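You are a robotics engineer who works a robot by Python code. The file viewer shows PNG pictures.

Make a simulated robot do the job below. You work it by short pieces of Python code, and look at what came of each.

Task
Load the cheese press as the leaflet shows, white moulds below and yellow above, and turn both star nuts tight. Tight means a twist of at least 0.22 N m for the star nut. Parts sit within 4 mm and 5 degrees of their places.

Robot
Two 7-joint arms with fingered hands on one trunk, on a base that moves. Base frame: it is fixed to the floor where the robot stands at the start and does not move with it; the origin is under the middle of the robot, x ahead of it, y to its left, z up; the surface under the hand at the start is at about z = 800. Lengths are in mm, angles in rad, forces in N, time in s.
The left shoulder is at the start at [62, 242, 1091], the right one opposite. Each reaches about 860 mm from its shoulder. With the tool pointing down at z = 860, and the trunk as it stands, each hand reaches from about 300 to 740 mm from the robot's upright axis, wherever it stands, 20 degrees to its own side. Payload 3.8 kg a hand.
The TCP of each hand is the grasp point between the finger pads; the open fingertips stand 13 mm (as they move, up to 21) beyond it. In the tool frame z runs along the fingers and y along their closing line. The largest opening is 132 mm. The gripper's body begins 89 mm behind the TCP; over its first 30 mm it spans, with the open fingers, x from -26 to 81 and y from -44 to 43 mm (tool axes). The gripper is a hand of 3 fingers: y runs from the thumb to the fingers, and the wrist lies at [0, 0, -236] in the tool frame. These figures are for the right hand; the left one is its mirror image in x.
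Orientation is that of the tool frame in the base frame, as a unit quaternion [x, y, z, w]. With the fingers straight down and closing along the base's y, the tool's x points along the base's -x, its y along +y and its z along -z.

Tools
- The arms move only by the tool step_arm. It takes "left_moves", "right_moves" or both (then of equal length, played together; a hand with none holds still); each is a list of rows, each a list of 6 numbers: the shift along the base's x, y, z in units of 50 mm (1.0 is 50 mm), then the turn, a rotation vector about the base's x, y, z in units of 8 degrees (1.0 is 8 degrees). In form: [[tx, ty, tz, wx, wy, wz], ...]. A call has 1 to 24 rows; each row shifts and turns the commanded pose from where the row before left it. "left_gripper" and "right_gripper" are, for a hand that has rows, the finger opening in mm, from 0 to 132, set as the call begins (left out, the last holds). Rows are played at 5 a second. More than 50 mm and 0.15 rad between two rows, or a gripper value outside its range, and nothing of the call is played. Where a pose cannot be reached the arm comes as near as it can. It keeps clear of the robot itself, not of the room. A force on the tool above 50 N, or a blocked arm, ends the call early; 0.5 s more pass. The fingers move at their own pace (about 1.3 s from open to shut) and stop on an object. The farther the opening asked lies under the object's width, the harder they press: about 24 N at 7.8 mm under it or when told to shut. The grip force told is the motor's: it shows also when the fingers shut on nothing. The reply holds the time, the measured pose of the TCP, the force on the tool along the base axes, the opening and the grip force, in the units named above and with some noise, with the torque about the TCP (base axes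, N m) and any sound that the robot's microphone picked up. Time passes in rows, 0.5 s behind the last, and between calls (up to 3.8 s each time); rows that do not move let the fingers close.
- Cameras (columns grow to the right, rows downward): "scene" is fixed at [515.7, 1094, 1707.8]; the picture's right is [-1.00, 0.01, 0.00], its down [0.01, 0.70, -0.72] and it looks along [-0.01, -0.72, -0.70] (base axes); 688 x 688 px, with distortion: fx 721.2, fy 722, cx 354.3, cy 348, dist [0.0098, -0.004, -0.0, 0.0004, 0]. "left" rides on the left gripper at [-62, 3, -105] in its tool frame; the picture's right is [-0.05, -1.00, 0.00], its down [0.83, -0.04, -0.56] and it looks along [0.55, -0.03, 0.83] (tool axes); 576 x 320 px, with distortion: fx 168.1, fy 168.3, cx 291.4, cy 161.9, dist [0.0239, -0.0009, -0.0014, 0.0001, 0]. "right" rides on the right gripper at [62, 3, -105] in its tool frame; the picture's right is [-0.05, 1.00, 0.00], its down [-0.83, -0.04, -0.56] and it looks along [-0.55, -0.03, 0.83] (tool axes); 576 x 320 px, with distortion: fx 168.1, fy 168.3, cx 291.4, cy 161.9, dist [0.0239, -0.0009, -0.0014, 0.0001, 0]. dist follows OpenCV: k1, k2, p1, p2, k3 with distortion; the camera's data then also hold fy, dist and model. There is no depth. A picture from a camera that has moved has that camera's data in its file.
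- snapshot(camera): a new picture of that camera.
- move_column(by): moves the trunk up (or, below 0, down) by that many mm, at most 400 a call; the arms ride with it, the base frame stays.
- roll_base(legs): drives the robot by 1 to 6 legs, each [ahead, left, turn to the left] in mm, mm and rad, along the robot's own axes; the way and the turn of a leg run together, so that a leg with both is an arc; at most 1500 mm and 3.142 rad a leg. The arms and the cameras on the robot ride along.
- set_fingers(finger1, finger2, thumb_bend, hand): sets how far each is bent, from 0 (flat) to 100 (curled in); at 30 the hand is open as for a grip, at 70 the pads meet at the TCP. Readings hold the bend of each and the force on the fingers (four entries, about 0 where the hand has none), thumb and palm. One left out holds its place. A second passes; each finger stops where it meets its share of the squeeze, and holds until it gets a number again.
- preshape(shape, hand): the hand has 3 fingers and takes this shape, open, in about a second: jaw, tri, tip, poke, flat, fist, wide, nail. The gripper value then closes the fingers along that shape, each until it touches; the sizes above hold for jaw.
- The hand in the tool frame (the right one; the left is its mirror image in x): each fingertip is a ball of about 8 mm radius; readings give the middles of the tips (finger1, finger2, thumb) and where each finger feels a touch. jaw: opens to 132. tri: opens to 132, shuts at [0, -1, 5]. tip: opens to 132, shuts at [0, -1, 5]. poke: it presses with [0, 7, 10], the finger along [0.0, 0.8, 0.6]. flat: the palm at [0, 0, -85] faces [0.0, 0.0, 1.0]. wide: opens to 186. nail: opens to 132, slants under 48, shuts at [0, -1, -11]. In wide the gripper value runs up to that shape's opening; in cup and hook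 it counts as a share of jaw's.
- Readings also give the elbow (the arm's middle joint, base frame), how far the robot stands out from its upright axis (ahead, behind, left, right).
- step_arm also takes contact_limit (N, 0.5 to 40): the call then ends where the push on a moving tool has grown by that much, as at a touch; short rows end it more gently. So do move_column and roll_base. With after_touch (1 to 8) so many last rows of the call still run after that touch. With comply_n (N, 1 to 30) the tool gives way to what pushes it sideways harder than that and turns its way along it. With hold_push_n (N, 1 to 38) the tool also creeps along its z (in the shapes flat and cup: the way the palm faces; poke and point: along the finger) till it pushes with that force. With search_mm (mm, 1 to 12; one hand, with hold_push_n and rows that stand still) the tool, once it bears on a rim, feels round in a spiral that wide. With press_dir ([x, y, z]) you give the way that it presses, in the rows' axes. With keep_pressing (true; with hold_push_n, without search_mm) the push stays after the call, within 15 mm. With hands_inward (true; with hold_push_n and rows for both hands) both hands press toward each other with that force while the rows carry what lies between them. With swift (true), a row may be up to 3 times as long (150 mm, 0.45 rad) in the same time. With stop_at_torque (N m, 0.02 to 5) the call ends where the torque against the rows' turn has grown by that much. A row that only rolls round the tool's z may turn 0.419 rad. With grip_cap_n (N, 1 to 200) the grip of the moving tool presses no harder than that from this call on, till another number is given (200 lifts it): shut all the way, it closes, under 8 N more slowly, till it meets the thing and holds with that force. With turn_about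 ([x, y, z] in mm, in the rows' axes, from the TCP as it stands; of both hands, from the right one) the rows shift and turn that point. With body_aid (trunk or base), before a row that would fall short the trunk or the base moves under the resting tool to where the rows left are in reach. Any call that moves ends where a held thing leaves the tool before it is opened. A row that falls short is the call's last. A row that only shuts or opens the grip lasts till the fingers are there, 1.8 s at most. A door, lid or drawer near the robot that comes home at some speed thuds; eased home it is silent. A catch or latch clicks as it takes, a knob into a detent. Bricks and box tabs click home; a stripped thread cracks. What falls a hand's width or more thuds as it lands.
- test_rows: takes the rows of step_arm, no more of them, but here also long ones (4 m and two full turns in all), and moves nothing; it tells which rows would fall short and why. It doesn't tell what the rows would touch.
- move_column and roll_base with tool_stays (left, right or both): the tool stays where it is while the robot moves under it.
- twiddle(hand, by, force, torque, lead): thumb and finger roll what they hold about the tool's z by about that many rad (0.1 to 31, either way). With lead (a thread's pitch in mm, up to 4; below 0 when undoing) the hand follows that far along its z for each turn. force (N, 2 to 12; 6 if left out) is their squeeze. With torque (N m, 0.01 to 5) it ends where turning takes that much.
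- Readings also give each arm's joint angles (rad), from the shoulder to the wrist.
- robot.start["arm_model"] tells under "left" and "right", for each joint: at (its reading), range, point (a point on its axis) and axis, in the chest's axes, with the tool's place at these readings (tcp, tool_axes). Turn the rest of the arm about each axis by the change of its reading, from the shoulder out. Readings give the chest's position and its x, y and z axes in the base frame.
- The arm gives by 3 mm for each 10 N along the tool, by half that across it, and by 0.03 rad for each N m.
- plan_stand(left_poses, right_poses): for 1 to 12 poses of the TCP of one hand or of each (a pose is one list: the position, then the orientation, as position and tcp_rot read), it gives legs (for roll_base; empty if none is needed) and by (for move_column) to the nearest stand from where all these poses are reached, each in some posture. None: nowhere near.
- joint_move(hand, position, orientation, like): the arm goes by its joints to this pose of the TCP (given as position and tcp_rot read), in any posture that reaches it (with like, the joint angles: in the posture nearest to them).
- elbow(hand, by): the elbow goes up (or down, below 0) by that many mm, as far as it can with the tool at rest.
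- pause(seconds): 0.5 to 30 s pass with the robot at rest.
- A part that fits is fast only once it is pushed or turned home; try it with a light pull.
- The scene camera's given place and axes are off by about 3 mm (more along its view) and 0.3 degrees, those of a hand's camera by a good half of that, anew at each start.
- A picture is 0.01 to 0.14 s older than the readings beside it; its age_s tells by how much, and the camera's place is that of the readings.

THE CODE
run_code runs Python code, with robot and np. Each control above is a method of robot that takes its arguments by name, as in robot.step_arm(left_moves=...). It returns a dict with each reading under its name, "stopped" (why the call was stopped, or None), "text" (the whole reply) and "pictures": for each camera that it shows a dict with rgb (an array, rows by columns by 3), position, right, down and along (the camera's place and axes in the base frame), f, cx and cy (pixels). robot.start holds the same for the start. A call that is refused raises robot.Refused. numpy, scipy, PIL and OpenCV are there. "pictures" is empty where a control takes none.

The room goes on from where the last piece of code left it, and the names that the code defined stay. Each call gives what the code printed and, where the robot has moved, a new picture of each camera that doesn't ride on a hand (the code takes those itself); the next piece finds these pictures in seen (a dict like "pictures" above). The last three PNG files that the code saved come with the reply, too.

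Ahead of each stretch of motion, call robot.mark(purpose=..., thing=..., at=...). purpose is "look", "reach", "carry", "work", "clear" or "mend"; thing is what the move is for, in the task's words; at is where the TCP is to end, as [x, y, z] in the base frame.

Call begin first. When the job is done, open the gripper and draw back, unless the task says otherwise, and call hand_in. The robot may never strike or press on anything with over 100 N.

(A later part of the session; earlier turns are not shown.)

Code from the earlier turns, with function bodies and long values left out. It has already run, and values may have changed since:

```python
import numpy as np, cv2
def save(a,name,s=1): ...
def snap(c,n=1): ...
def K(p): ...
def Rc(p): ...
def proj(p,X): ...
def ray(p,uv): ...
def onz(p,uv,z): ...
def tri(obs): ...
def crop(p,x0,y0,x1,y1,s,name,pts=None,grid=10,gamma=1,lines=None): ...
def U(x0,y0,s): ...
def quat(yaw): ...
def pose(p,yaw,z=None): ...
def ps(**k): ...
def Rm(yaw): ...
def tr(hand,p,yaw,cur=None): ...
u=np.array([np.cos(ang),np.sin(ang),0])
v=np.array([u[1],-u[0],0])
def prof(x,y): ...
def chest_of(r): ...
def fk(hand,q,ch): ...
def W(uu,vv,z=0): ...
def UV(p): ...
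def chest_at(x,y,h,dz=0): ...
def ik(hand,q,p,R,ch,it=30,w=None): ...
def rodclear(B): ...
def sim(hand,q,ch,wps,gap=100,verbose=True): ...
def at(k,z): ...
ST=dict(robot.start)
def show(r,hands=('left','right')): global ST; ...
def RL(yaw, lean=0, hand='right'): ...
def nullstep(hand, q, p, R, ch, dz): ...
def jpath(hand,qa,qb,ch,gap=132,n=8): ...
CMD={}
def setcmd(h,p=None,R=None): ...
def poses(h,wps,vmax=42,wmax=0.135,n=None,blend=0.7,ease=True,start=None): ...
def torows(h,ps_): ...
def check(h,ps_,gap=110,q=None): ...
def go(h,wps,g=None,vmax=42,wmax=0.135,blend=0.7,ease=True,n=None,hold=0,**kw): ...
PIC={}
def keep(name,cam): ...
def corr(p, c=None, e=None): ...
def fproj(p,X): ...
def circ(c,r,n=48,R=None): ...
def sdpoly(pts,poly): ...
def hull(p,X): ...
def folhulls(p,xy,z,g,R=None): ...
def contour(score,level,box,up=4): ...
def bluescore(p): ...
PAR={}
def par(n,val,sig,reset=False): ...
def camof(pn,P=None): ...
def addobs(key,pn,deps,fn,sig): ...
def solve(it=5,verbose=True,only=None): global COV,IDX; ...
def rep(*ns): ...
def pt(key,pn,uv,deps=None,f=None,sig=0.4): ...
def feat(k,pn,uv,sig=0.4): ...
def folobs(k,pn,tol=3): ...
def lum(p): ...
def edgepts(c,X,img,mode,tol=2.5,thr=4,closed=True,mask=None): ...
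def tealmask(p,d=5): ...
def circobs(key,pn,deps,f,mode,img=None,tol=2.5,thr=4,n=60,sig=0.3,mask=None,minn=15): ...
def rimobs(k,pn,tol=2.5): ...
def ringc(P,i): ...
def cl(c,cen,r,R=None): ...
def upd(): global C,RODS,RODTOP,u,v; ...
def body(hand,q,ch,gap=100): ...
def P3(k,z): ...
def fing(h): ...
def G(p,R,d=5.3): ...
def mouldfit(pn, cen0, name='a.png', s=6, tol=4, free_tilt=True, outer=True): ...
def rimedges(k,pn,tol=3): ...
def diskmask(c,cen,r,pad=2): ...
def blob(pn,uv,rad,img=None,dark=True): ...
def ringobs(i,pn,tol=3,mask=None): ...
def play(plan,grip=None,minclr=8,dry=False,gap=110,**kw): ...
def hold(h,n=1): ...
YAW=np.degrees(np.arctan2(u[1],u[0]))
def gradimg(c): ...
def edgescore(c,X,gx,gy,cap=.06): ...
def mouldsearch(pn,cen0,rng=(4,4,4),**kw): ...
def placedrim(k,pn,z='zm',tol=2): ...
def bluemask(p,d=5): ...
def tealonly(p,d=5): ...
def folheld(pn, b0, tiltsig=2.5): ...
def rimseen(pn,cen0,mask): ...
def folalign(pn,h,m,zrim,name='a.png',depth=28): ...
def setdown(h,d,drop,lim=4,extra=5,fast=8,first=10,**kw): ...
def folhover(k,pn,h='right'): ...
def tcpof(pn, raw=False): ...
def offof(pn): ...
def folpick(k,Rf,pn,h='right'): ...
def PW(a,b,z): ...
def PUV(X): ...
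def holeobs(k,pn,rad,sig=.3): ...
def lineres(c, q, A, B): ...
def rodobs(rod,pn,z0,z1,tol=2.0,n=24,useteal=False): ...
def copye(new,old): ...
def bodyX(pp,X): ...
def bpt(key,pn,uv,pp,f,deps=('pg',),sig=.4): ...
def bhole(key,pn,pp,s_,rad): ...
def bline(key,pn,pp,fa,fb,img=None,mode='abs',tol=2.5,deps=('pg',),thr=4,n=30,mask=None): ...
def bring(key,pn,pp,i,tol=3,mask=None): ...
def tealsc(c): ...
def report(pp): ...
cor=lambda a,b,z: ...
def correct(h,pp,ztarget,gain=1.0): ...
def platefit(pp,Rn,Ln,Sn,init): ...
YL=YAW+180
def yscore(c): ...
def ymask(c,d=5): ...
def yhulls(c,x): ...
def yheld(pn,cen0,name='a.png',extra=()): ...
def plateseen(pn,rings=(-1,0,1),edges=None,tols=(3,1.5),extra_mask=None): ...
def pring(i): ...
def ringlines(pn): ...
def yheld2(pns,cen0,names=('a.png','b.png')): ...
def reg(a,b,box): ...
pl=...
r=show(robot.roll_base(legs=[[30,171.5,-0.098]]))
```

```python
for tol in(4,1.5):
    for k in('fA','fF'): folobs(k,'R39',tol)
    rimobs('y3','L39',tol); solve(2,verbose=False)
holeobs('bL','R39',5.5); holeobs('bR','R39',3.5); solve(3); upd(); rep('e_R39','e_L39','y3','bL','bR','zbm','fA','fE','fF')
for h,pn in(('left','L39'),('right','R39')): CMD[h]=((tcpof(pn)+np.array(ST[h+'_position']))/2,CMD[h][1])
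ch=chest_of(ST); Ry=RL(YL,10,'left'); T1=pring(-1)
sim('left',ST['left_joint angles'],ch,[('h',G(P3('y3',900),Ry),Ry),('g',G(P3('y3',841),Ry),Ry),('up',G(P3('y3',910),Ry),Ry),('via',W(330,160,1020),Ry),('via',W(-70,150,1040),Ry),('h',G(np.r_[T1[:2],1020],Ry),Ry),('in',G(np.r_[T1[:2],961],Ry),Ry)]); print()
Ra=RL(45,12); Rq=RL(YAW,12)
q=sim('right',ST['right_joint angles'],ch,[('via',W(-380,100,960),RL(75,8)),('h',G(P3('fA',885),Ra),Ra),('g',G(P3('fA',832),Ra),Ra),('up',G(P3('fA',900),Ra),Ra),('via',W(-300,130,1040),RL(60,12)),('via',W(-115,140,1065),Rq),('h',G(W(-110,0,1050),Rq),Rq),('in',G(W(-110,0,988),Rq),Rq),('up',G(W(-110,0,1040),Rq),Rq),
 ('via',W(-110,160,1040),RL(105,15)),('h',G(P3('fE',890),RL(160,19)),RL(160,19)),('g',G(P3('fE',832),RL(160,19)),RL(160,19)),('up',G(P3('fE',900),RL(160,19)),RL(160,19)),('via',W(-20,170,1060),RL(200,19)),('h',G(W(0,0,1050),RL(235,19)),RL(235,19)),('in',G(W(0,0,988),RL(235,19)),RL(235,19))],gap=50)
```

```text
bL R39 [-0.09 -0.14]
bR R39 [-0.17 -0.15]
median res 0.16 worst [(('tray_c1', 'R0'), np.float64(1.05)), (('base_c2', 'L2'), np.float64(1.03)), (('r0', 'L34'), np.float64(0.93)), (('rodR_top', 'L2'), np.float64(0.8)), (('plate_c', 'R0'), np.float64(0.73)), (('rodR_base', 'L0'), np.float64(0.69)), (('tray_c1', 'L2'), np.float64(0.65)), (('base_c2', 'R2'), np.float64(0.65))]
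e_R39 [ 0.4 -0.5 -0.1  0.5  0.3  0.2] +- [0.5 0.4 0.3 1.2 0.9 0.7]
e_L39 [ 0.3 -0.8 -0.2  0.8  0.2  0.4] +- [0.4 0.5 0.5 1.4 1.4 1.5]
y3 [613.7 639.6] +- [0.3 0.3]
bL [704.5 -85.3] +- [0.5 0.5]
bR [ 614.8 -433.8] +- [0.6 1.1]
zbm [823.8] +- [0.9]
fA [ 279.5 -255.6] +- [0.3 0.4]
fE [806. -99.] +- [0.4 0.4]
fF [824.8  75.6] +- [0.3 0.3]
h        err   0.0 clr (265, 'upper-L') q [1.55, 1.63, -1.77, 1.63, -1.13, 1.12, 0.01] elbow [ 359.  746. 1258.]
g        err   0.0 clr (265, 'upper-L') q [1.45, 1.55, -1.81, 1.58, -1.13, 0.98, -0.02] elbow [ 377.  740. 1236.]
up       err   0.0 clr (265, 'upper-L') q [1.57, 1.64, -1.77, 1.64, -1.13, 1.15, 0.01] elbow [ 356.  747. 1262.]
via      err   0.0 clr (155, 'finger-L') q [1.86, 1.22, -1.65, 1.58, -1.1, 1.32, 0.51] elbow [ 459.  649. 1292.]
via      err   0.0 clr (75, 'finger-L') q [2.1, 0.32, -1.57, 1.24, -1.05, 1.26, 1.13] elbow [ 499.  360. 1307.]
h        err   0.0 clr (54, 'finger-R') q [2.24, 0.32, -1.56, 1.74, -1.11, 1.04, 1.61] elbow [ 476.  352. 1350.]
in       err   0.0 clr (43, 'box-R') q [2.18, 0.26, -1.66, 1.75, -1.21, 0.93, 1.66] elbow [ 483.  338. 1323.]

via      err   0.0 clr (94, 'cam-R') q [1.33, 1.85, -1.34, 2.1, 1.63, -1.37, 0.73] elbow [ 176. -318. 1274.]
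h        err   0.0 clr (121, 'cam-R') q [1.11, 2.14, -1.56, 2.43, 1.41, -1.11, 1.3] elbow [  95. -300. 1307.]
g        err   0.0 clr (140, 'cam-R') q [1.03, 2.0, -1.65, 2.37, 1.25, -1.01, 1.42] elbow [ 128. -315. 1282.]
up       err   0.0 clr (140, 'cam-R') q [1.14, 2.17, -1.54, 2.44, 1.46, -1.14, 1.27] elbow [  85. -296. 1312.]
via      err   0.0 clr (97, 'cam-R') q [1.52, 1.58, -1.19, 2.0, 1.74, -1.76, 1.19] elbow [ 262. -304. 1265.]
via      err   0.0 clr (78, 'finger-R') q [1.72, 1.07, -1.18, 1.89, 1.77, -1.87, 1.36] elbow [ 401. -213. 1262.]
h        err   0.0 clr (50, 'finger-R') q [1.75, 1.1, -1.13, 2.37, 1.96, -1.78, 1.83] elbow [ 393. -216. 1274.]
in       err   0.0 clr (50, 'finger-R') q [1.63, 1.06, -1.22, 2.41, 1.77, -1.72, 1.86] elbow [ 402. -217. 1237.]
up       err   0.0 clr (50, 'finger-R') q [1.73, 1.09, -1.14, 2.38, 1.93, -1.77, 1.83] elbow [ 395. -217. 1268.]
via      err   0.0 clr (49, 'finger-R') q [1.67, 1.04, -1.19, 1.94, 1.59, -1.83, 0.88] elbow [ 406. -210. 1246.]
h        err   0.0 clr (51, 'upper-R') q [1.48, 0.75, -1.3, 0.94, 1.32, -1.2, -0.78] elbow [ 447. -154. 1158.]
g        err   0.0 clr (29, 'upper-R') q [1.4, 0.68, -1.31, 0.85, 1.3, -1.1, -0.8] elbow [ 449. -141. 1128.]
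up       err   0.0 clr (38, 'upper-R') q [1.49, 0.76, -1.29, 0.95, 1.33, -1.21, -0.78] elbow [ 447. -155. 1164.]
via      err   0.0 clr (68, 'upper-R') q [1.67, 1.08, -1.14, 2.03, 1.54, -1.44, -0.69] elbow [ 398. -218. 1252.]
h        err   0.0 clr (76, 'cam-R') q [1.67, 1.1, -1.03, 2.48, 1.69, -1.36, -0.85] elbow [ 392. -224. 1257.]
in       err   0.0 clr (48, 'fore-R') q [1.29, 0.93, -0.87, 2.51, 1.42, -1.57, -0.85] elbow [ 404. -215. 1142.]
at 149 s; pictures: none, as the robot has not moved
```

```python
RF=RL(185,24); RF2=RL(250,24); RE=RL(165,20); RE2=RL(88,20); Ra=RL(45,12); Rq=RL(YAW,12); bc=np.r_[(PAR['bL']+PAR['bR'])/2,0]; print(UV(bc))
for dz in(80,130):
    q=nullstep('right',ST['right_joint angles'],CMD['right'][0],CMD['right'][1].as_matrix(),ch,dz); print(dz,q.round(2))
    q=sim('right',q,ch,[('via',W(-60,310,960),RL(160,20)),('hF',G(P3('fF',885),RF),RF),('gF',G(P3('fF',832),RF),RF),('up',G(P3('fF',900),RF),RF),('via',W(70,170,1060),RL(220,24)),('h',G(W(110,0,1050),RF2),RF2),('in3',G(W(110,0,988),RF2),RF2),('up',G(W(110,0,1040),RF2),RF2),('via',W(30,170,1040),RL(215,22)),
    ('hE',G(P3('fE',890),RE),RE),('gE',G(P3('fE',832),RE),RE),('up',G(P3('fE',900),RE),RE),('via',W(-30,170,1060),RL(115,20)),('h',G(W(0,0,1050),RE2),RE2),('in2',G(W(0,0,988),RE2),RE2),('up',G(W(0,0,1040),RE2),RE2),('via',W(-120,150,1040),RL(75,15)),('via',W(-340,110,970),RL(55,12)),
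    ('hA',G(P3('fA',885),Ra),Ra),('gA',G(P3('fA',832),Ra),Ra),('up',G(P3('fA',900),Ra),Ra),('via',W(-300,130,1040),RL(60,12)),('via',W(-115,140,1065),Rq),('h',G(W(-110,0,1050),Rq),Rq),('in1',G(W(-110,0,988),Rq),Rq),('up',G(W(-110,0,1040),Rq),Rq),('via',W(-130,160,1030),YAW),('hB',bc+[0,0,880],YAW),('gB',bc+[0,0,818],YAW),('up',bc+[0,0,900],YAW),('via',W(-100,150,1120),YAW),('h',W(0,0,1125),YAW),('in',W(0,0,1015),YAW)],gap=60); print()
```

```text
[-330.15095602  314.50338042    0.        ]
80 [ 2.07  1.39 -1.94  1.91  1.92 -1.25  0.26]
via      err   0.0 clr (120, 'cam-R') q [1.95, 0.87, -1.9, 1.54, 1.59, -1.03, -0.25] elbow [ 435. -148. 1294.]
hF       err   0.0 clr (50, 'upper-R') q [1.73, 0.53, -1.78, 0.97, 1.66, -0.86, -0.92] elbow [ 479.  -70. 1202.]
gF       err   0.0 clr (23, 'upper-R') q [1.64, 0.46, -1.8, 0.87, 1.64, -0.79, -0.93] elbow [ 480.  -58. 1166.]
up       err   0.0 clr (35, 'upper-R') q [1.75, 0.55, -1.77, 0.98, 1.67, -0.88, -0.92] elbow [ 478.  -72. 1211.]
via      err   0.0 clr (72, 'upper-R') q [2.08, 0.95, -1.66, 1.91, 1.74, -0.96, -0.99] elbow [ 410. -157. 1338.]
h        err   0.0 clr (41, 'finger-L') q [2.12, 0.89, -1.54, 2.25, 1.75, -0.88, -1.09] elbow [ 415. -135. 1351.]
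in3      err   0.0 clr (49, 'finger-L') q [2.03, 0.82, -1.65, 2.28, 1.51, -0.8, -0.96] elbow [ 436. -124. 1321.]
up       err   0.0 clr (49, 'finger-L') q [2.11, 0.88, -1.57, 2.26, 1.71, -0.86, -1.07] elbow [ 418. -133. 1349.]
via      err   0.0 clr (46, 'finger-L') q [2.07, 1.03, -1.71, 1.98, 1.7, -0.95, -0.92] elbow [ 397. -178. 1336.]
hE       err   0.0 clr (78, 'upper-R') q [1.7, 0.78, -1.83, 0.99, 1.74, -0.92, -0.84] elbow [ 452. -147. 1214.]
gE       err   0.0 clr (52, 'upper-R') q [1.6, 0.71, -1.84, 0.9, 1.72, -0.84, -0.86] elbow [ 458. -135. 1177.]
up       err   0.0 clr (63, 'upper-R') q [1.71, 0.79, -1.83, 1.0, 1.74, -0.94, -0.85] elbow [ 451. -148. 1220.]
via      err   0.0 clr (95, 'upper-R') q [2.27, 0.8, -1.88, 1.79, 1.87, -1.4, 0.74] elbow [ 411.  -98. 1382.]
h        err   0.0 clr (68, 'cam-L') q [2.43, 0.65, -1.81, 2.07, 2.17, -1.36, 1.54] elbow [ 398.  -38. 1420.]
in2      err   0.0 clr (54, 'cam-L') q [2.35, 0.56, -1.88, 2.1, 2.05, -1.24, 1.63] elbow [ 422.  -19. 1392.]
up       err   0.0 clr (54, 'cam-L') q [2.42, 0.64, -1.82, 2.08, 2.15, -1.34, 1.55] elbow [ 402.  -35. 1417.]
via      err   0.0 clr (76, 'cam-L') q [2.27, 1.01, -2.02, 1.86, 2.0, -1.39, 1.21] elbow [ 381. -161. 1378.]
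via      err   0.0 clr (73, 'finger-R') q [2.22, 1.63, -2.28, 2.05, 1.73, -1.32, 1.18] elbow [ 239. -293. 1321.]
hA       err   0.0 clr (112, 'cam-R') q [2.09, 2.26, -2.42, 2.41, 1.29, -1.4, 1.23] elbow [  52. -306. 1235.]
gA       err   0.0 clr (140, 'cam-R') q [1.97, 2.06, -2.56, 2.34, 1.18, -1.11, 1.37] elbow [ 106. -317. 1259.]
up       err   0.0 clr (140, 'cam-R') q [2.03, 2.27, -2.31, 2.42, 1.33, -1.42, 1.21] elbow [  47. -303. 1241.]
via      err   0.0 clr (97, 'cam-R') q [2.26, 1.56, -2.1, 1.99, 1.85, -1.49, 1.13] elbow [ 257. -279. 1339.]
via      err   0.0 clr (74, 'finger-R') q [2.27, 1.07, -1.93, 1.89, 2.02, -1.43, 1.21] elbow [ 368. -176. 1380.]
h        err   0.0 clr (51, 'finger-R') q [2.4, 1.13, -1.89, 2.37, 2.08, -1.32, 1.61] elbow [ 339. -180. 1406.]
in1      err   0.0 clr (52, 'finger-R') q [2.29, 1.04, -1.97, 2.41, 1.89, -1.19, 1.72] elbow [ 372. -168. 1383.]
up       err   0.0 clr (52, 'finger-R') q [2.39, 1.12, -1.9, 2.38, 2.05, -1.3, 1.62] elbow [ 344. -178. 1403.]
via      err   0.0 clr (48, 'finger-R') q [2.16, 1.22, -1.93, 1.91, 1.99, -1.24, 1.09] elbow [ 348. -220. 1351.]
hB       err   0.0 clr (114, 'finger-R') q [1.66, 1.13, -1.95, 1.06, 2.07, -1.13, 0.27] elbow [ 384. -237. 1231.]
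gB       err   0.0 clr (110, 'upper-R') q [1.54, 1.05, -1.94, 0.97, 2.08, -1.04, 0.23] elbow [ 396. -229. 1192.]
up       err   0.0 clr (117, 'upper-R') q [1.69, 1.15, -1.95, 1.08, 2.07, -1.16, 0.27] elbow [ 380. -239. 1241.]
via      err   0.0 clr (121, 'finger-R') q [2.31, 1.18, -1.86, 1.82, 2.15, -1.42, 1.09] elbow [ 341. -199. 1385.]
h        err   0.0 clr (115, 'finger-R') q [2.49, 1.0, -1.74, 2.14, 2.29, -1.26, 1.57] elbow [ 344. -136. 1434.]
in       err   0.0 clr (93, 'cam-L') q [2.35, 0.88, -1.89, 2.27, 2.02, -0.99, 1.74] elbow [ 389. -114. 1403.]

130 [ 2.37  1.28 -2.37  1.9   2.09 -1.05  0.16]
via      err   0.0 clr (120, 'cam-R') q [2.14, 0.78, -2.2, 1.53, 1.8, -0.82, -0.28] elbow [ 434. -111. 1337.]
hF       err   0.0 clr (65, 'upper-R') q [1.82, 0.5, -2.0, 0.96, 1.87, -0.75, -0.95] elbow [ 480.  -54. 1224.]
gF       err   0.0 clr (37, 'upper-R') q [1.72, 0.43, -2.01, 0.87, 1.85, -0.69, -0.96] elbow [ 483.  -44. 1186.]
up       err   0.0 clr (49, 'upper-R') q [1.84, 0.52, -1.99, 0.98, 1.88, -0.77, -0.95] elbow [ 479.  -57. 1233.]
via      err   0.0 clr (87, 'upper-R') q [2.26, 0.92, -1.9, 1.91, 1.87, -0.79, -1.04] elbow [ 396. -135. 1380.]
h        err   0.0 clr (41, 'finger-L') q [2.32, 0.88, -1.76, 2.25, 1.85, -0.7, -1.15] elbow [ 393. -116. 1397.]
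in3      err   0.0 clr (49, 'finger-L') q [2.25, 0.78, -1.89, 2.28, 1.57, -0.58, -0.95] elbow [ 417.  -94. 1376.]
up       err   0.0 clr (49, 'finger-L') q [2.32, 0.86, -1.8, 2.26, 1.82, -0.66, -1.12] elbow [ 395. -111. 1397.]
via      err   0.0 clr (46, 'finger-L') q [2.28, 0.98, -1.98, 1.98, 1.83, -0.77, -0.96] elbow [ 385. -152. 1382.]
hE       err   0.0 clr (86, 'upper-R') q [1.8, 0.74, -2.08, 0.98, 1.96, -0.81, -0.89] elbow [ 457. -130. 1237.]
gE       err   0.0 clr (58, 'upper-R') q [1.69, 0.67, -2.09, 0.89, 1.95, -0.74, -0.9] elbow [ 464. -121. 1196.]
up       err   0.0 clr (70, 'upper-R') q [1.82, 0.75, -2.08, 0.99, 1.96, -0.83, -0.89] elbow [ 456. -131. 1243.]
via      err   0.0 clr (105, 'upper-R') q [2.52, 0.67, -2.23, 1.79, 2.11, -1.13, 0.62] elbow [ 382.  -44. 1435.]
h        err   0.0 clr (68, 'cam-L') q [2.74, 0.52, -2.13, 2.07, 2.43, -1.09, 1.28] elbow [ 338.   23. 1476.]
in2      err   0.0 clr (54, 'cam-L') q [2.66, 0.4, -2.19, 2.09, 2.35, -0.93, 1.37] elbow [ 365.   53. 1450.]
up       err   0.0 clr (54, 'cam-L') q [2.72, 0.5, -2.14, 2.07, 2.41, -1.06, 1.3] elbow [ 342.   27. 1472.]
via      err   0.0 clr (76, 'cam-L') q [2.54, 0.82, -2.43, 1.85, 2.27, -1.11, 1.03] elbow [ 365.  -94. 1437.]
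via      err   0.0 clr (73, 'finger-R') q [2.43, 1.54, -2.57, 2.04, 1.79, -1.21, 1.16] elbow [ 247. -277. 1349.]
hA       err   0.0 clr (112, 'cam-R') q [2.25, 2.33, -2.52, 2.4, 1.25, -1.49, 1.19] elbow [  41. -303. 1209.]
gA       err   0.0 clr (140, 'cam-R') q [1.98, 2.06, -2.57, 2.34, 1.18, -1.11, 1.37] elbow [ 106. -317. 1259.]
up       err   0.0 clr (140, 'cam-R') q [2.04, 2.27, -2.31, 2.42, 1.33, -1.42, 1.21] elbow [  47. -303. 1240.]
via      err   0.0 clr (97, 'cam-R') q [2.26, 1.56, -2.1, 1.99, 1.85, -1.49, 1.13] elbow [ 257. -279. 1339.]
via      err   0.0 clr (74, 'finger-R') q [2.27, 1.07, -1.93, 1.89, 2.03, -1.43, 1.21] elbow [ 368. -176. 1380.]
h        err   0.0 clr (51, 'finger-R') q [2.4, 1.13, -1.89, 2.37, 2.08, -1.32, 1.61] elbow [ 339. -180. 1406.]
in1      err   0.0 clr (52, 'finger-R') q [2.29, 1.04, -1.97, 2.41, 1.89, -1.19, 1.72] elbow [ 372. -167. 1383.]
up       err   0.0 clr (52, 'finger-R') q [2.39, 1.12, -1.91, 2.38, 2.05, -1.29, 1.62] elbow [ 344. -178. 1404.]
via      err   0.0 clr (48, 'finger-R') q [2.16, 1.22, -1.94, 1.91, 2.0, -1.24, 1.09] elbow [ 348. -220. 1351.]
hB       err   0.0 clr (114, 'finger-R') q [1.66, 1.13, -1.95, 1.06, 2.07, -1.13, 0.27] elbow [ 384. -237. 1231.]
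gB       err   0.0 clr (110, 'upper-R') q [1.54, 1.05, -1.95, 0.97, 2.08, -1.04, 0.23] elbow [ 396. -228. 1193.]
up       err   0.0 clr (117, 'upper-R') q [1.7, 1.15, -1.95, 1.08, 2.07, -1.16, 0.27] elbow [ 380. -239. 1242.]
via      err   0.0 clr (121, 'finger-R') q [2.31, 1.18, -1.86, 1.82, 2.15, -1.42, 1.09] elbow [ 341. -199. 1386.]
h        err   0.0 clr (115, 'finger-R') q [2.49, 1.0, -1.74, 2.14, 2.29, -1.26, 1.57] elbow [ 344. -135. 1435.]
in       err   0.0 clr (93, 'cam-L') q [2.36, 0.88, -1.89, 2.27, 2.02, -0.99, 1.74] elbow [ 388. -114. 1403.]
at 149 s; pictures: none, as the robot has not moved
```

```python
pr=poses('right',[(W(-370,110,965),RL(75,8)),(G(P3('fA',885),Ra),Ra)],blend=0.9)
pl=poses('left',[(G(P3('y3',900),Ry),Ry)],n=7)
robot.mark(purpose='reach',thing='yellow mould and blue follower',at=G(P3('y3',841),Ry).tolist())
r=play({'left':pl,'right':pr},grip={'right':50,'left':114},gap=100); fing('right')
keep('L40','left'); 
for tol in(4,1.5): rimobs('y3','L40',tol); solve(2,verbose=False)
folhover('fA','R40'); rep('y3','e_L40'); print(offof('L40').round(1),offof('R40').round(1))
save(PIC['L40']['rgb'],'l.png',2)
```

```text
check left: rows 11 err 0.0 clr (265, 'upper-L') margin 0.71 q [1.56, 1.63, -1.77, 1.63, -1.13, 1.12, 0.01] elbow [ 359.  746. 1258.]
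  check right: rows 11 err 0.0 clr (98, 'cam-R') margin 0.08 q [1.11, 2.14, -1.56, 2.43, 1.41, -1.11, 1.3] elbow [  95. -300. 1307.]
t 151.8 stopped: None | base [157.9, 232.7, -0.109] chest [144.7, 234.7, 1179.7]
  left [614.6, 642.4, 904.3] uv [531.7  44.8] yaw 255.6 z [-0.042 -0.164 -0.986] F [0.3, 0.5, -0.4] M [0.01, 0.0, 0.0] gap 113.2 grip 0.1
    q [1.534, 1.632, -1.751, 1.634, -1.141, 1.119, 0.016] elbow [357.7, 749.5, 1256.1] clr (265, 'upper-L')
  right [281.8, -255.0, 892.6] uv [-420.4  -52.4] yaw 45.0 z [-0.148 -0.146 -0.978] F [-0.5, 0.1, 0.2] M [0.0, -0.03, -0.01] gap 49.8 grip 0.1
    q [1.114, 2.135, -1.564, 2.429, 1.421, -1.108, 1.292] elbow [94.8, -300.3, 1307.9] clr (140, 'cam-R')
  extra: ["left joints allow a turn about the tool's z of: [2.967, -2.967]", "right joints allow a turn about the tool's z of: [1.571, -4.189]"]
    off cmd [ 0.7  1.9 -0.9] [ 0.25 -0.07  0.15]
    off cmd [ 1.5 -0.2  2.4] [0.09 0.09 0.02]
   tips [[12.3, 32.5, 4.7], [-12.0, 31.4, 5.0], [0.4, -34.2, 3.4]] forces [0.1, 0.0, 0.0, 0.1, 0.1, 0.0] bend [55.0, 55.0, 55.0]
fA [ 279.3 -255.3] +- [0.3 0.4]
e_R40 [ 0.8 -0.8  0.5  0.6  0.6  0.2] +- [0.4 0.4 0.5 1.4 1.4 1.5]
y3 [613.9 639.7] +- [0.3 0.3]
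e_L40 [-0.8  0.4  0.5 -0.4 -0.6 -0.2] +- [0.4 0.5 0.6 1.5 1.4 1.5]
[-0.2  1.4 -1. ] [ 1.  -0.8  0.7]
at 152 s; pictures: scene, a.png, l.png
```

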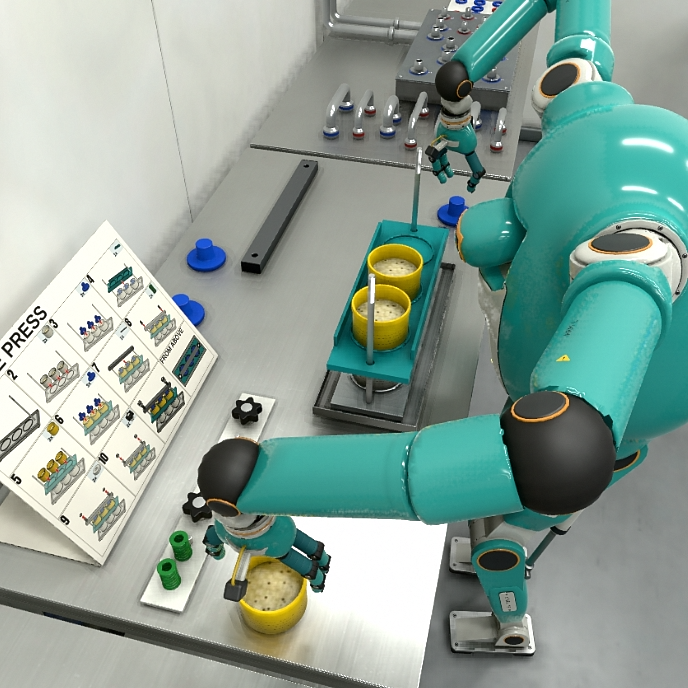

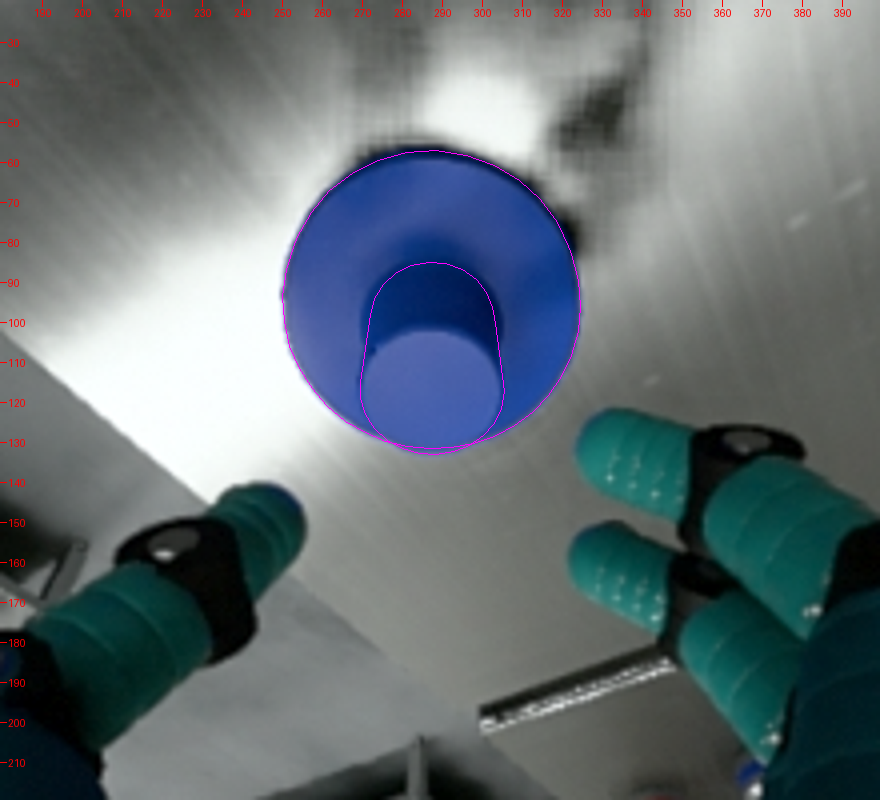

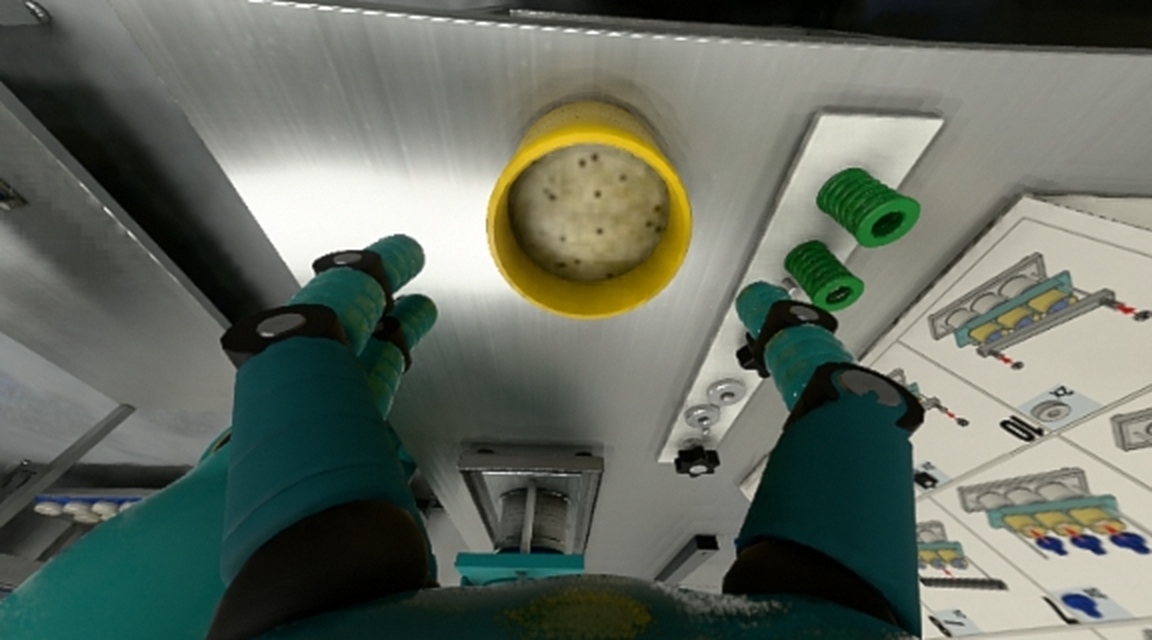

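```python
pl=poses('left',[(G(P3('y3',841),Ry)-0.7*offof('L40'),Ry)],n=4); pr=poses('right',[(G(P3('fA',832.5),Ra)-0.7*offof('R40'),Ra)],n=4)
play({'left':pl,'right':pr},gap=100)
r=play({'left':hold('left'),'right':hold('right')},grip={'left':72,'right':18},grip_cap_n=14,gap=80); fing('left'); fing('right'); print(r.get('left_touch'),r.get('right_touch')); zpick=r['left_position'][2]; zpickR=r['right_position'][2]
assert 75<r['left_finger_gap']<86 and 22<r['right_finger_gap']<36
T1=pring(-1)
ps_=poses('left',[(G(P3('y3',915),Ry),Ry),(W(330,165,1015),Ry),(W(-30,165,1030),Ry),(W(-108,110,1030),Ry),(G(np.r_[T1[:2],1018],Ry),Ry),(G(np.r_[T1[:2],982],Ry),Ry)],blend=0.6,vmax=44)
print([UV(p_).round(0).tolist() for p_,_ in ps_])
robot.mark(purpose='carry',thing='yellow mould',at=G(np.r_[T1[:2],961],Ry).tolist())
r=play({'left':ps_},gap=90); fing('left')
keep('L41','left'); keep('S41','scene'); save(PIC['L41']['rgb'],'l.png',2)
```

```text
check left: rows 4 err 0.0 clr (265, 'upper-L') margin 0.78 q [1.44, 1.55, -1.79, 1.59, -1.14, 0.99, -0.01] elbow [ 377.  741. 1236.]
  check right: rows 4 err 0.0 clr (139, 'cam-R') margin 0.09 q [1.03, 2.0, -1.66, 2.38, 1.24, -1.0, 1.42] elbow [ 129. -315. 1283.]
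t 152.9 stopped: None | base [157.9, 232.7, -0.109] chest [144.6, 234.7, 1179.7]
  left [614.5, 642.9, 846.1] uv [532.1  44.5] yaw 255.5 z [-0.042 -0.164 -0.986] F [-0.7, -0.8, 0.6] M [0.01, 0.0, -0.01] gap 113.2 grip 0.0
    q [1.421, 1.553, -1.768, 1.585, -1.152, 0.991, -0.009] elbow [375.8, 740.3, 1236.0] clr (265, 'upper-L')
  right [280.0, -254.5, 838.5] uv [-420.5  -54.1] yaw 45.2 z [-0.148 -0.146 -0.978] F [-0.7, -0.1, -0.6] M [-0.04, -0.01, 0.0] gap 50.3 grip 0.2
    q [1.019, 1.995, -1.632, 2.377, 1.253, -1.007, 1.417] elbow [127.0, -317.0, 1282.5] clr (138, 'cam-R')
  extra: ["left joints allow a turn about the tool's z of: [2.967, -3.142]", "right joints allow a turn about the tool's z of: [1.571, -4.363]"]
    off cmd [ 0.2  3.3 -0.8] [ 0.26 -0.08  0.08]
    off cmd [ 0.6 -0.5  1.3] [0.1  0.1  0.17]
  check left: rows 1 err 0.0 clr (265, 'upper-L') margin 0.80 q [1.42, 1.55, -1.77, 1.59, -1.15, 0.99, -0.01] elbow [ 377.  742. 1235.]
  check right: rows 1 err 0.0 clr (139, 'cam-R') margin 0.14 q [1.01, 2.0, -1.64, 2.38, 1.24, -1.0, 1.43] elbow [ 129. -315. 1283.]
t 154.2 stopped: None | base [157.9, 232.7, -0.109] chest [144.6, 234.7, 1179.7]
  left [614.2, 643.0, 846.0] uv [532.1  44.1] yaw 255.6 z [-0.042 -0.164 -0.986] F [-0.2, 0.3, -0.7] M [0.0, 0.08, 0.01] gap 81.8 grip 13.9
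    q [1.422, 1.553, -1.768, 1.587, -1.152, 0.991, -0.007] elbow [376.0, 740.5, 1233.4] clr (265, 'upper-L')
  right [279.9, -254.7, 838.4] uv [-420.7  -54.2] yaw 45.2 z [-0.148 -0.146 -0.978] F [-0.2, -0.6, -0.6] M [-0.02, -0.04, 0.0] gap 27.9 grip 13.8
    q [1.019, 1.995, -1.634, 2.377, 1.251, -1.005, 1.417] elbow [127.0, -317.0, 1282.5] clr (138, 'cam-R')
  extra: ['left_mean force: [-0.36, 0.16, -0.12]', 'left_touch: [[-10.6, 43.0, 6.0], [9.8, 41.8, 4.9], [1.0, -47.0, 5.2]]', 'right_mean force: [-0.37, 0.04, -0.23]', 'right_touch: [[8.3, 15.5, 3.9], [-8.9, 17.1, 3.9], [-0.4, -15.2, 4.1]]', "left joints allow a turn about the tool's z of: [2.967, -3.142]", "right joints allow a turn about the tool's z of: [1.571, -4.363]"]
    off cmd [-0.1  3.4 -0.9] [ 0.25 -0.07  0.15]
    off cmd [ 0.5 -0.7  1.2] [0.1  0.1  0.17]
   tips [[-11.8, 46.5, 4.2], [12.0, 47.5, 6.0], [-0.2, -52.8, 4.6]] forces [6.5, 6.9, 0.0, 0.1, 12.7, 0.1] bend [46.0, 46.0, 45.0]
   tips [[11.8, 21.0, 4.7], [-11.9, 21.9, 4.1], [0.3, -22.1, 4.2]] forces [5.3, 6.4, 0.1, 0.1, 11.6, 0.1] bend [63.0, 62.0, 62.0]
[[-10.6, 43.0, 6.0], [9.8, 41.8, 4.9], [1.0, -47.0, 5.2]] [[8.3, 15.5, 3.9], [-8.9, 17.1, 3.9], [-0.4, -15.2, 4.1]]
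[[529.0, 45.0, 872.0], [523.0, 49.0, 910.0], [499.0, 63.0, 934.0], [466.0, 83.0, 950.0], [433.0, 103.0, 966.0], [399.0, 124.0, 982.0], [365.0, 144.0, 998.0], [329.0, 160.0, 1011.0], [289.0, 165.0, 1016.0], [246.0, 165.0, 1018.0], [204.0, 165.0, 1020.0], [161.0, 165.0, 1022.0], [119.0, 165.0, 1024.0], [76.0, 165.0, 1026.0], [34.0, 165.0, 1027.0], [-8.0, 163.0, 1029.0], [-47.0, 151.0, 1030.0], [-81.0, 128.0, 1030.0], [-103.0, 97.0, 1029.0], [-108.0, 57.0, 1027.0], [-109.0, 19.0, 1020.0], [-109.0, 3.0, 1001.0], [-109.0, -1.0, 987.0]]
  check left: rows 23 err 0.0 clr (42, 'finger-R') margin 0.68 q [2.17, 0.28, -1.6, 1.75, -1.21, 1.0, 1.66] elbow [ 486.  345. 1326.]
t 159.3 stopped: None | base [157.9, 232.7, -0.109] chest [144.1, 235.8, 1180.9]
  left [409.1, 36.0, 989.5] uv [-106.9   -2.1] yaw 255.5 z [-0.04  -0.172 -0.984] F [0.1, -0.6, -2.3] M [0.01, 0.01, 0.0] gap 79.4 grip 14.0
    q [2.189, 0.293, -1.614, 1.768, -1.194, 0.972, 1.66] elbow [481.0, 348.5, 1331.4] clr (56, 'box-R')
  extra: ['left_touch: [[-9.2, 41.0, 6.3], [10.0, 41.0, 5.2], [1.1, -47.3, 4.2]]', 'right_touch: [[9.2, 15.7, 4.9], [-9.6, 17.2, 4.1], [0.0, -14.1, 4.2]]', "left joints allow a turn about the tool's z of: [4.712, -2.618]"]
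    off cmd [-0.7  2.2  2.3] [-0.25 -0.17  0.17]
   tips [[-11.8, 46.5, 4.2], [12.0, 47.5, 6.0], [-0.1, -53.0, 3.8]] forces [6.7, 6.8, 0.0, 0.1, 13.1, 0.1] bend [47.0, 47.0, 45.0]
at 159 s; pictures: scene, l.png
```

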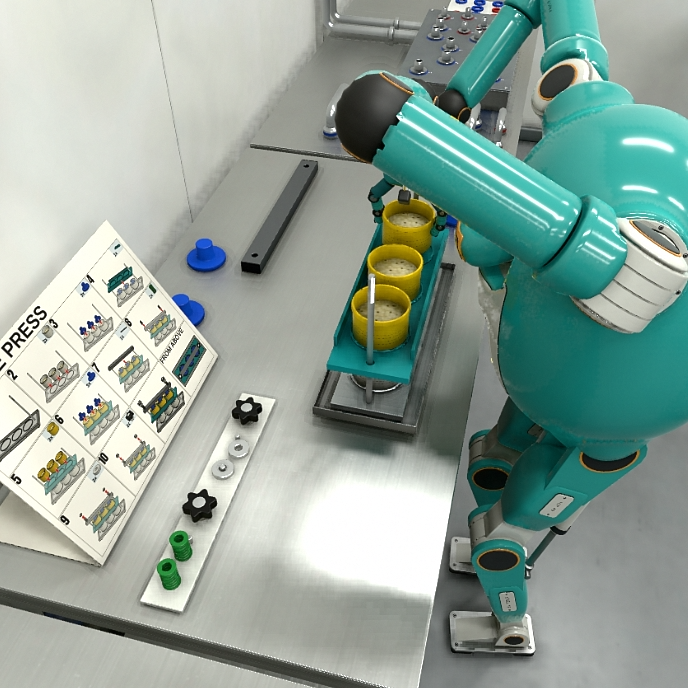

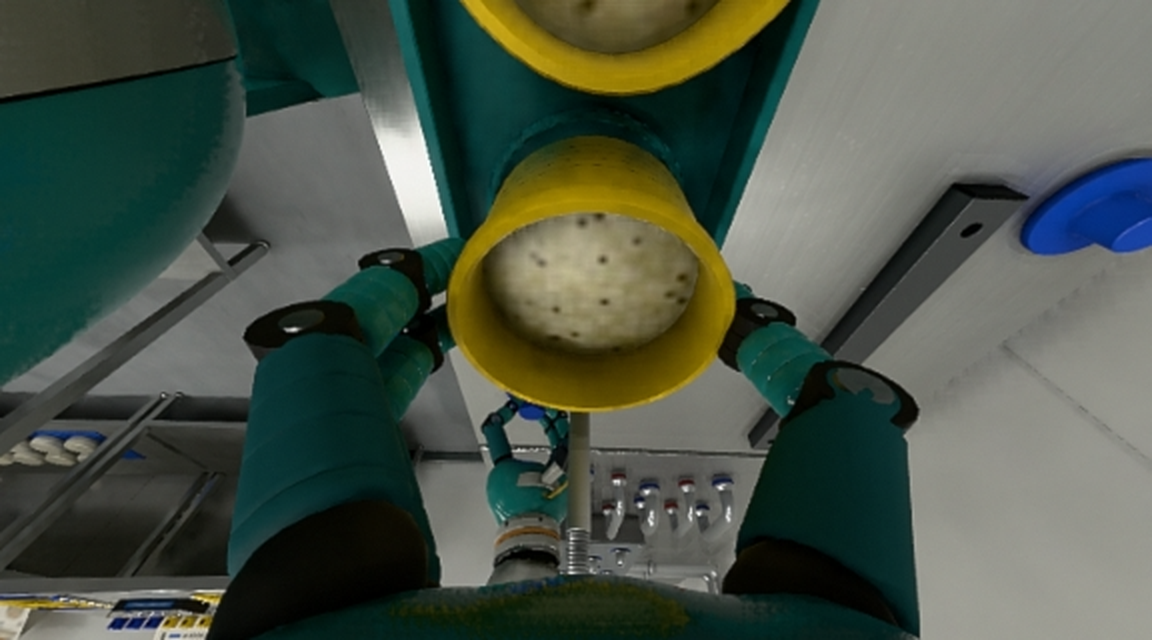

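```python
for tol in(4,1.5): folobs('fE','L41',tol)
holeobs('bL','L41',7); rodobs('rodR','L41',1010,1040)
plateseen('L41',(-1,),[(-5,-70,1),(-5,-70,-1)],tols=(4,2,1.5)); report('ps'); rep('e_L41')
foot=yheld2(['L41','S41'],W(-110,0,1005)); d=pring(-1)-foot; print('shift u,v',(d@u).round(1),(d@v).round(1),'drop',-d[2])
crop(PIC['L41'],225,230,345,300,10,'c.png')
```

```text
bL L41 [-0.32  0.43]
rodR L41 23 off -0.8 sd 0.66
[(('fE', 'L41'), np.float64(0.13)), (('bL', 'L41'), np.float64(0.02)), (('rodRline', 'L41'), np.float64(0.23)), (('r-1', 'L41'), np.float64(0.46)), (('e0', 'L41'), np.float64(0.08)), (('e1', 'L41'), np.float64(0.3))]
rodL hole off u,v 0.75 -1.4 top z 918.2
rodR hole off u,v -0.46 -0.75 top z 917.6
ps [ 2.000e-01 -1.200e+00  9.179e+02 -1.900e+00 -1.700e+00  1.500e+00] +- [0.3 0.2 0.7 3.7 1.2 0.8]
e_L41 [-0.6 -0.6 -0.1  0.1  1.2  0.7] +- [0.3 0.4 0.4 1.3 0.8 0.8]
rim uv [-1.0640e+02 -3.0000e-01  1.0033e+03] foot uv [-1.091e+02  6.000e-01  9.434e+02] tilt [-2.8 -0.2]
shift u,v -0.8 -1.5 drop 25.71080952635714
at 159 s; pictures: a.png, b.png, c.png
```

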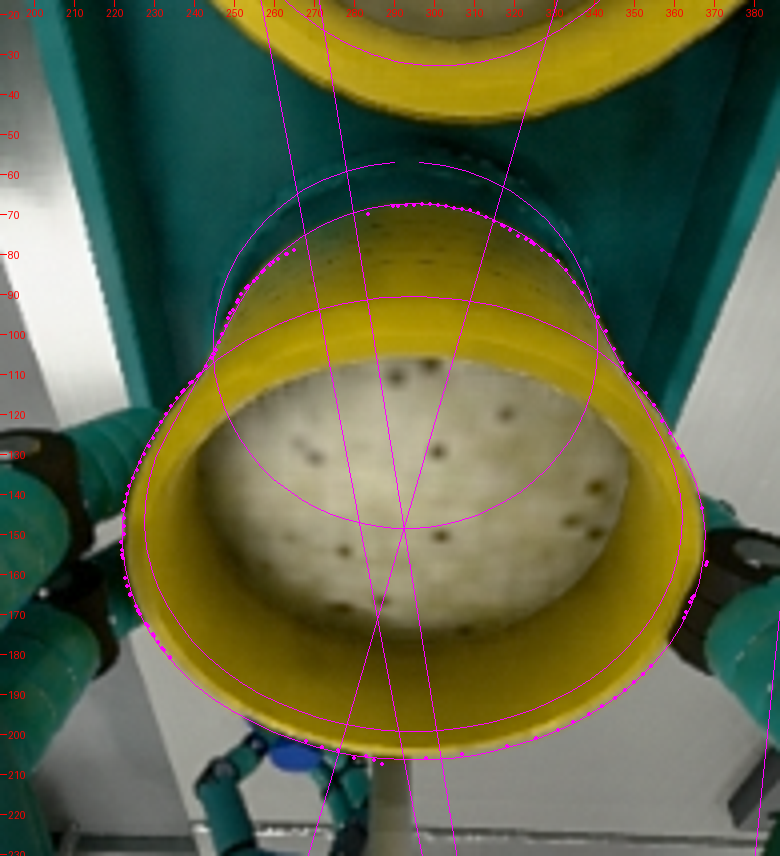

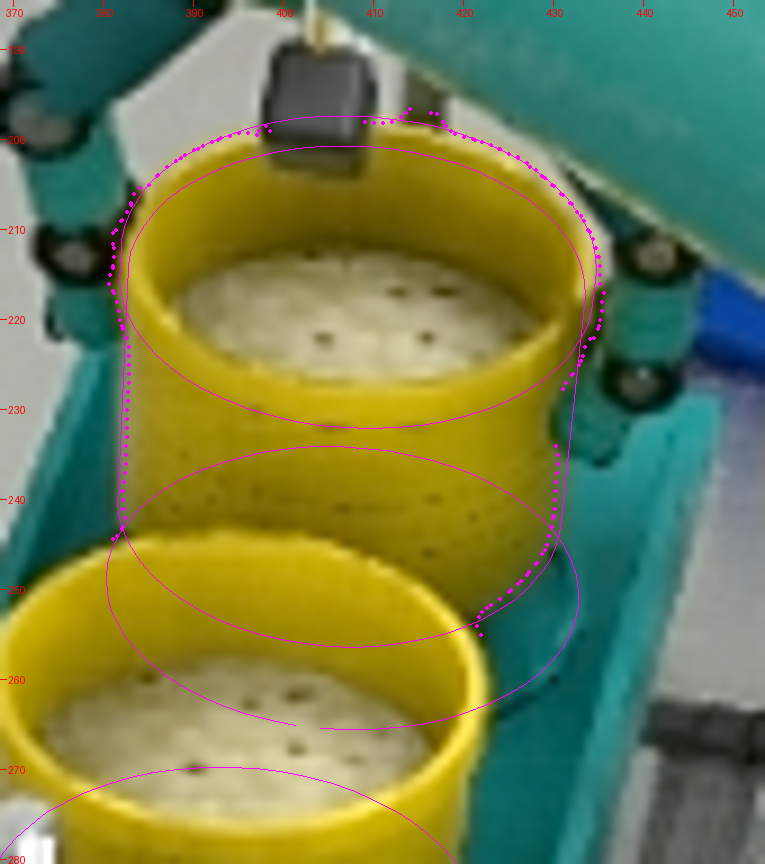

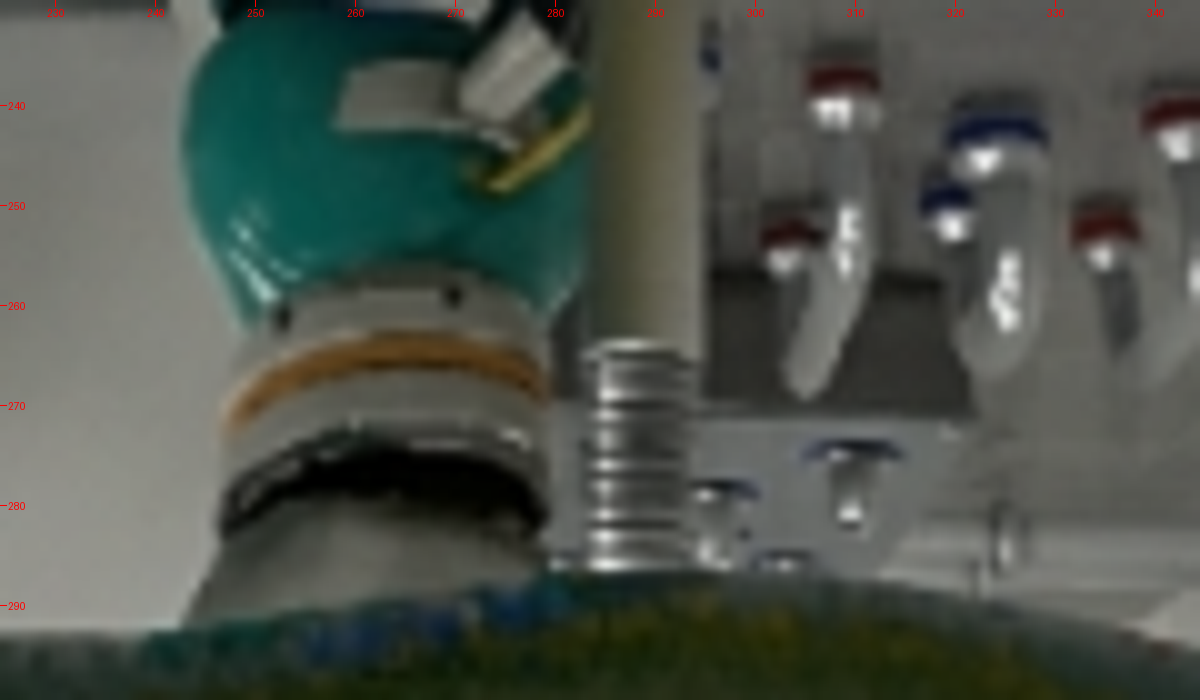

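```python
r=setdown('left',-1.7*u-1.3*v,23,gap=90); fing('left'); print('rise from the counter',r['left_position'][2]-zpick)
keep('L42','left'); keep('S42','scene'); foot=yheld2(['L42','S42'],W(-110,0,980))
crop(PIC['L42'],220,40,370,130,8,'a.png',gamma=.5)
```

```text
check left: rows 5 err 0.0 clr (40, 'box-R') margin 0.64 q [2.16, 0.24, -1.66, 1.75, -1.24, 0.93, 1.68] elbow [ 485.  335. 1317.]
t 161.1 stopped: stopped in row 5 (left hand): the force on the tool changed by as much as was asked; the commanded pose now lies on the row's line, as far along as the tool got | base [157.9, 232.7, -0.109] chest [144.1, 235.8, 1180.9]
  left [407.0, 33.3, 965.9] uv [-110.1   -3.5] yaw 255.6 z [-0.043 -0.169 -0.985] F [1.2, 0.2, -3.2] M [0.01, 0.0, 0.0] gap 79.3 grip 13.7
    q [2.164, 0.258, -1.646, 1.759, -1.23, 0.937, 1.679] elbow [483.2, 338.9, 1319.9] clr (45, 'box-R')
  extra: ['left_touch: [[-9.9, 41.5, 4.8], [10.3, 40.6, 4.2], [0.8, -46.4, 3.4]]', 'right_touch: [[8.5, 15.1, 4.9], [-9.1, 16.7, 4.6], [-0.3, -15.8, 4.6]]', "left joints allow a turn about the tool's z of: [4.712, -2.618]", "stopped in row 5 (left hand): the force on the tool changed by as much as was asked; the commanded pose now lies on the row's line, as far along as the tool got"]
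    off cmd [-1.1  0.9  0. ] [-0.07 -0.03  0.16]
   tips [[-12.2, 46.7, 4.5], [12.0, 45.9, 5.7], [-0.1, -53.0, 3.8]] forces [7.1, 7.1, 0.0, 0.0, 13.7, 0.1] bend [47.0, 47.0, 44.0]
rise from the counter 119.89999999999998
rim uv [-110.    -1.2  982. ] foot uv [-113.6   -1.1  922.2] tilt [-3.3  0.8]
at 161 s; pictures: scene, b.png, a.png
```

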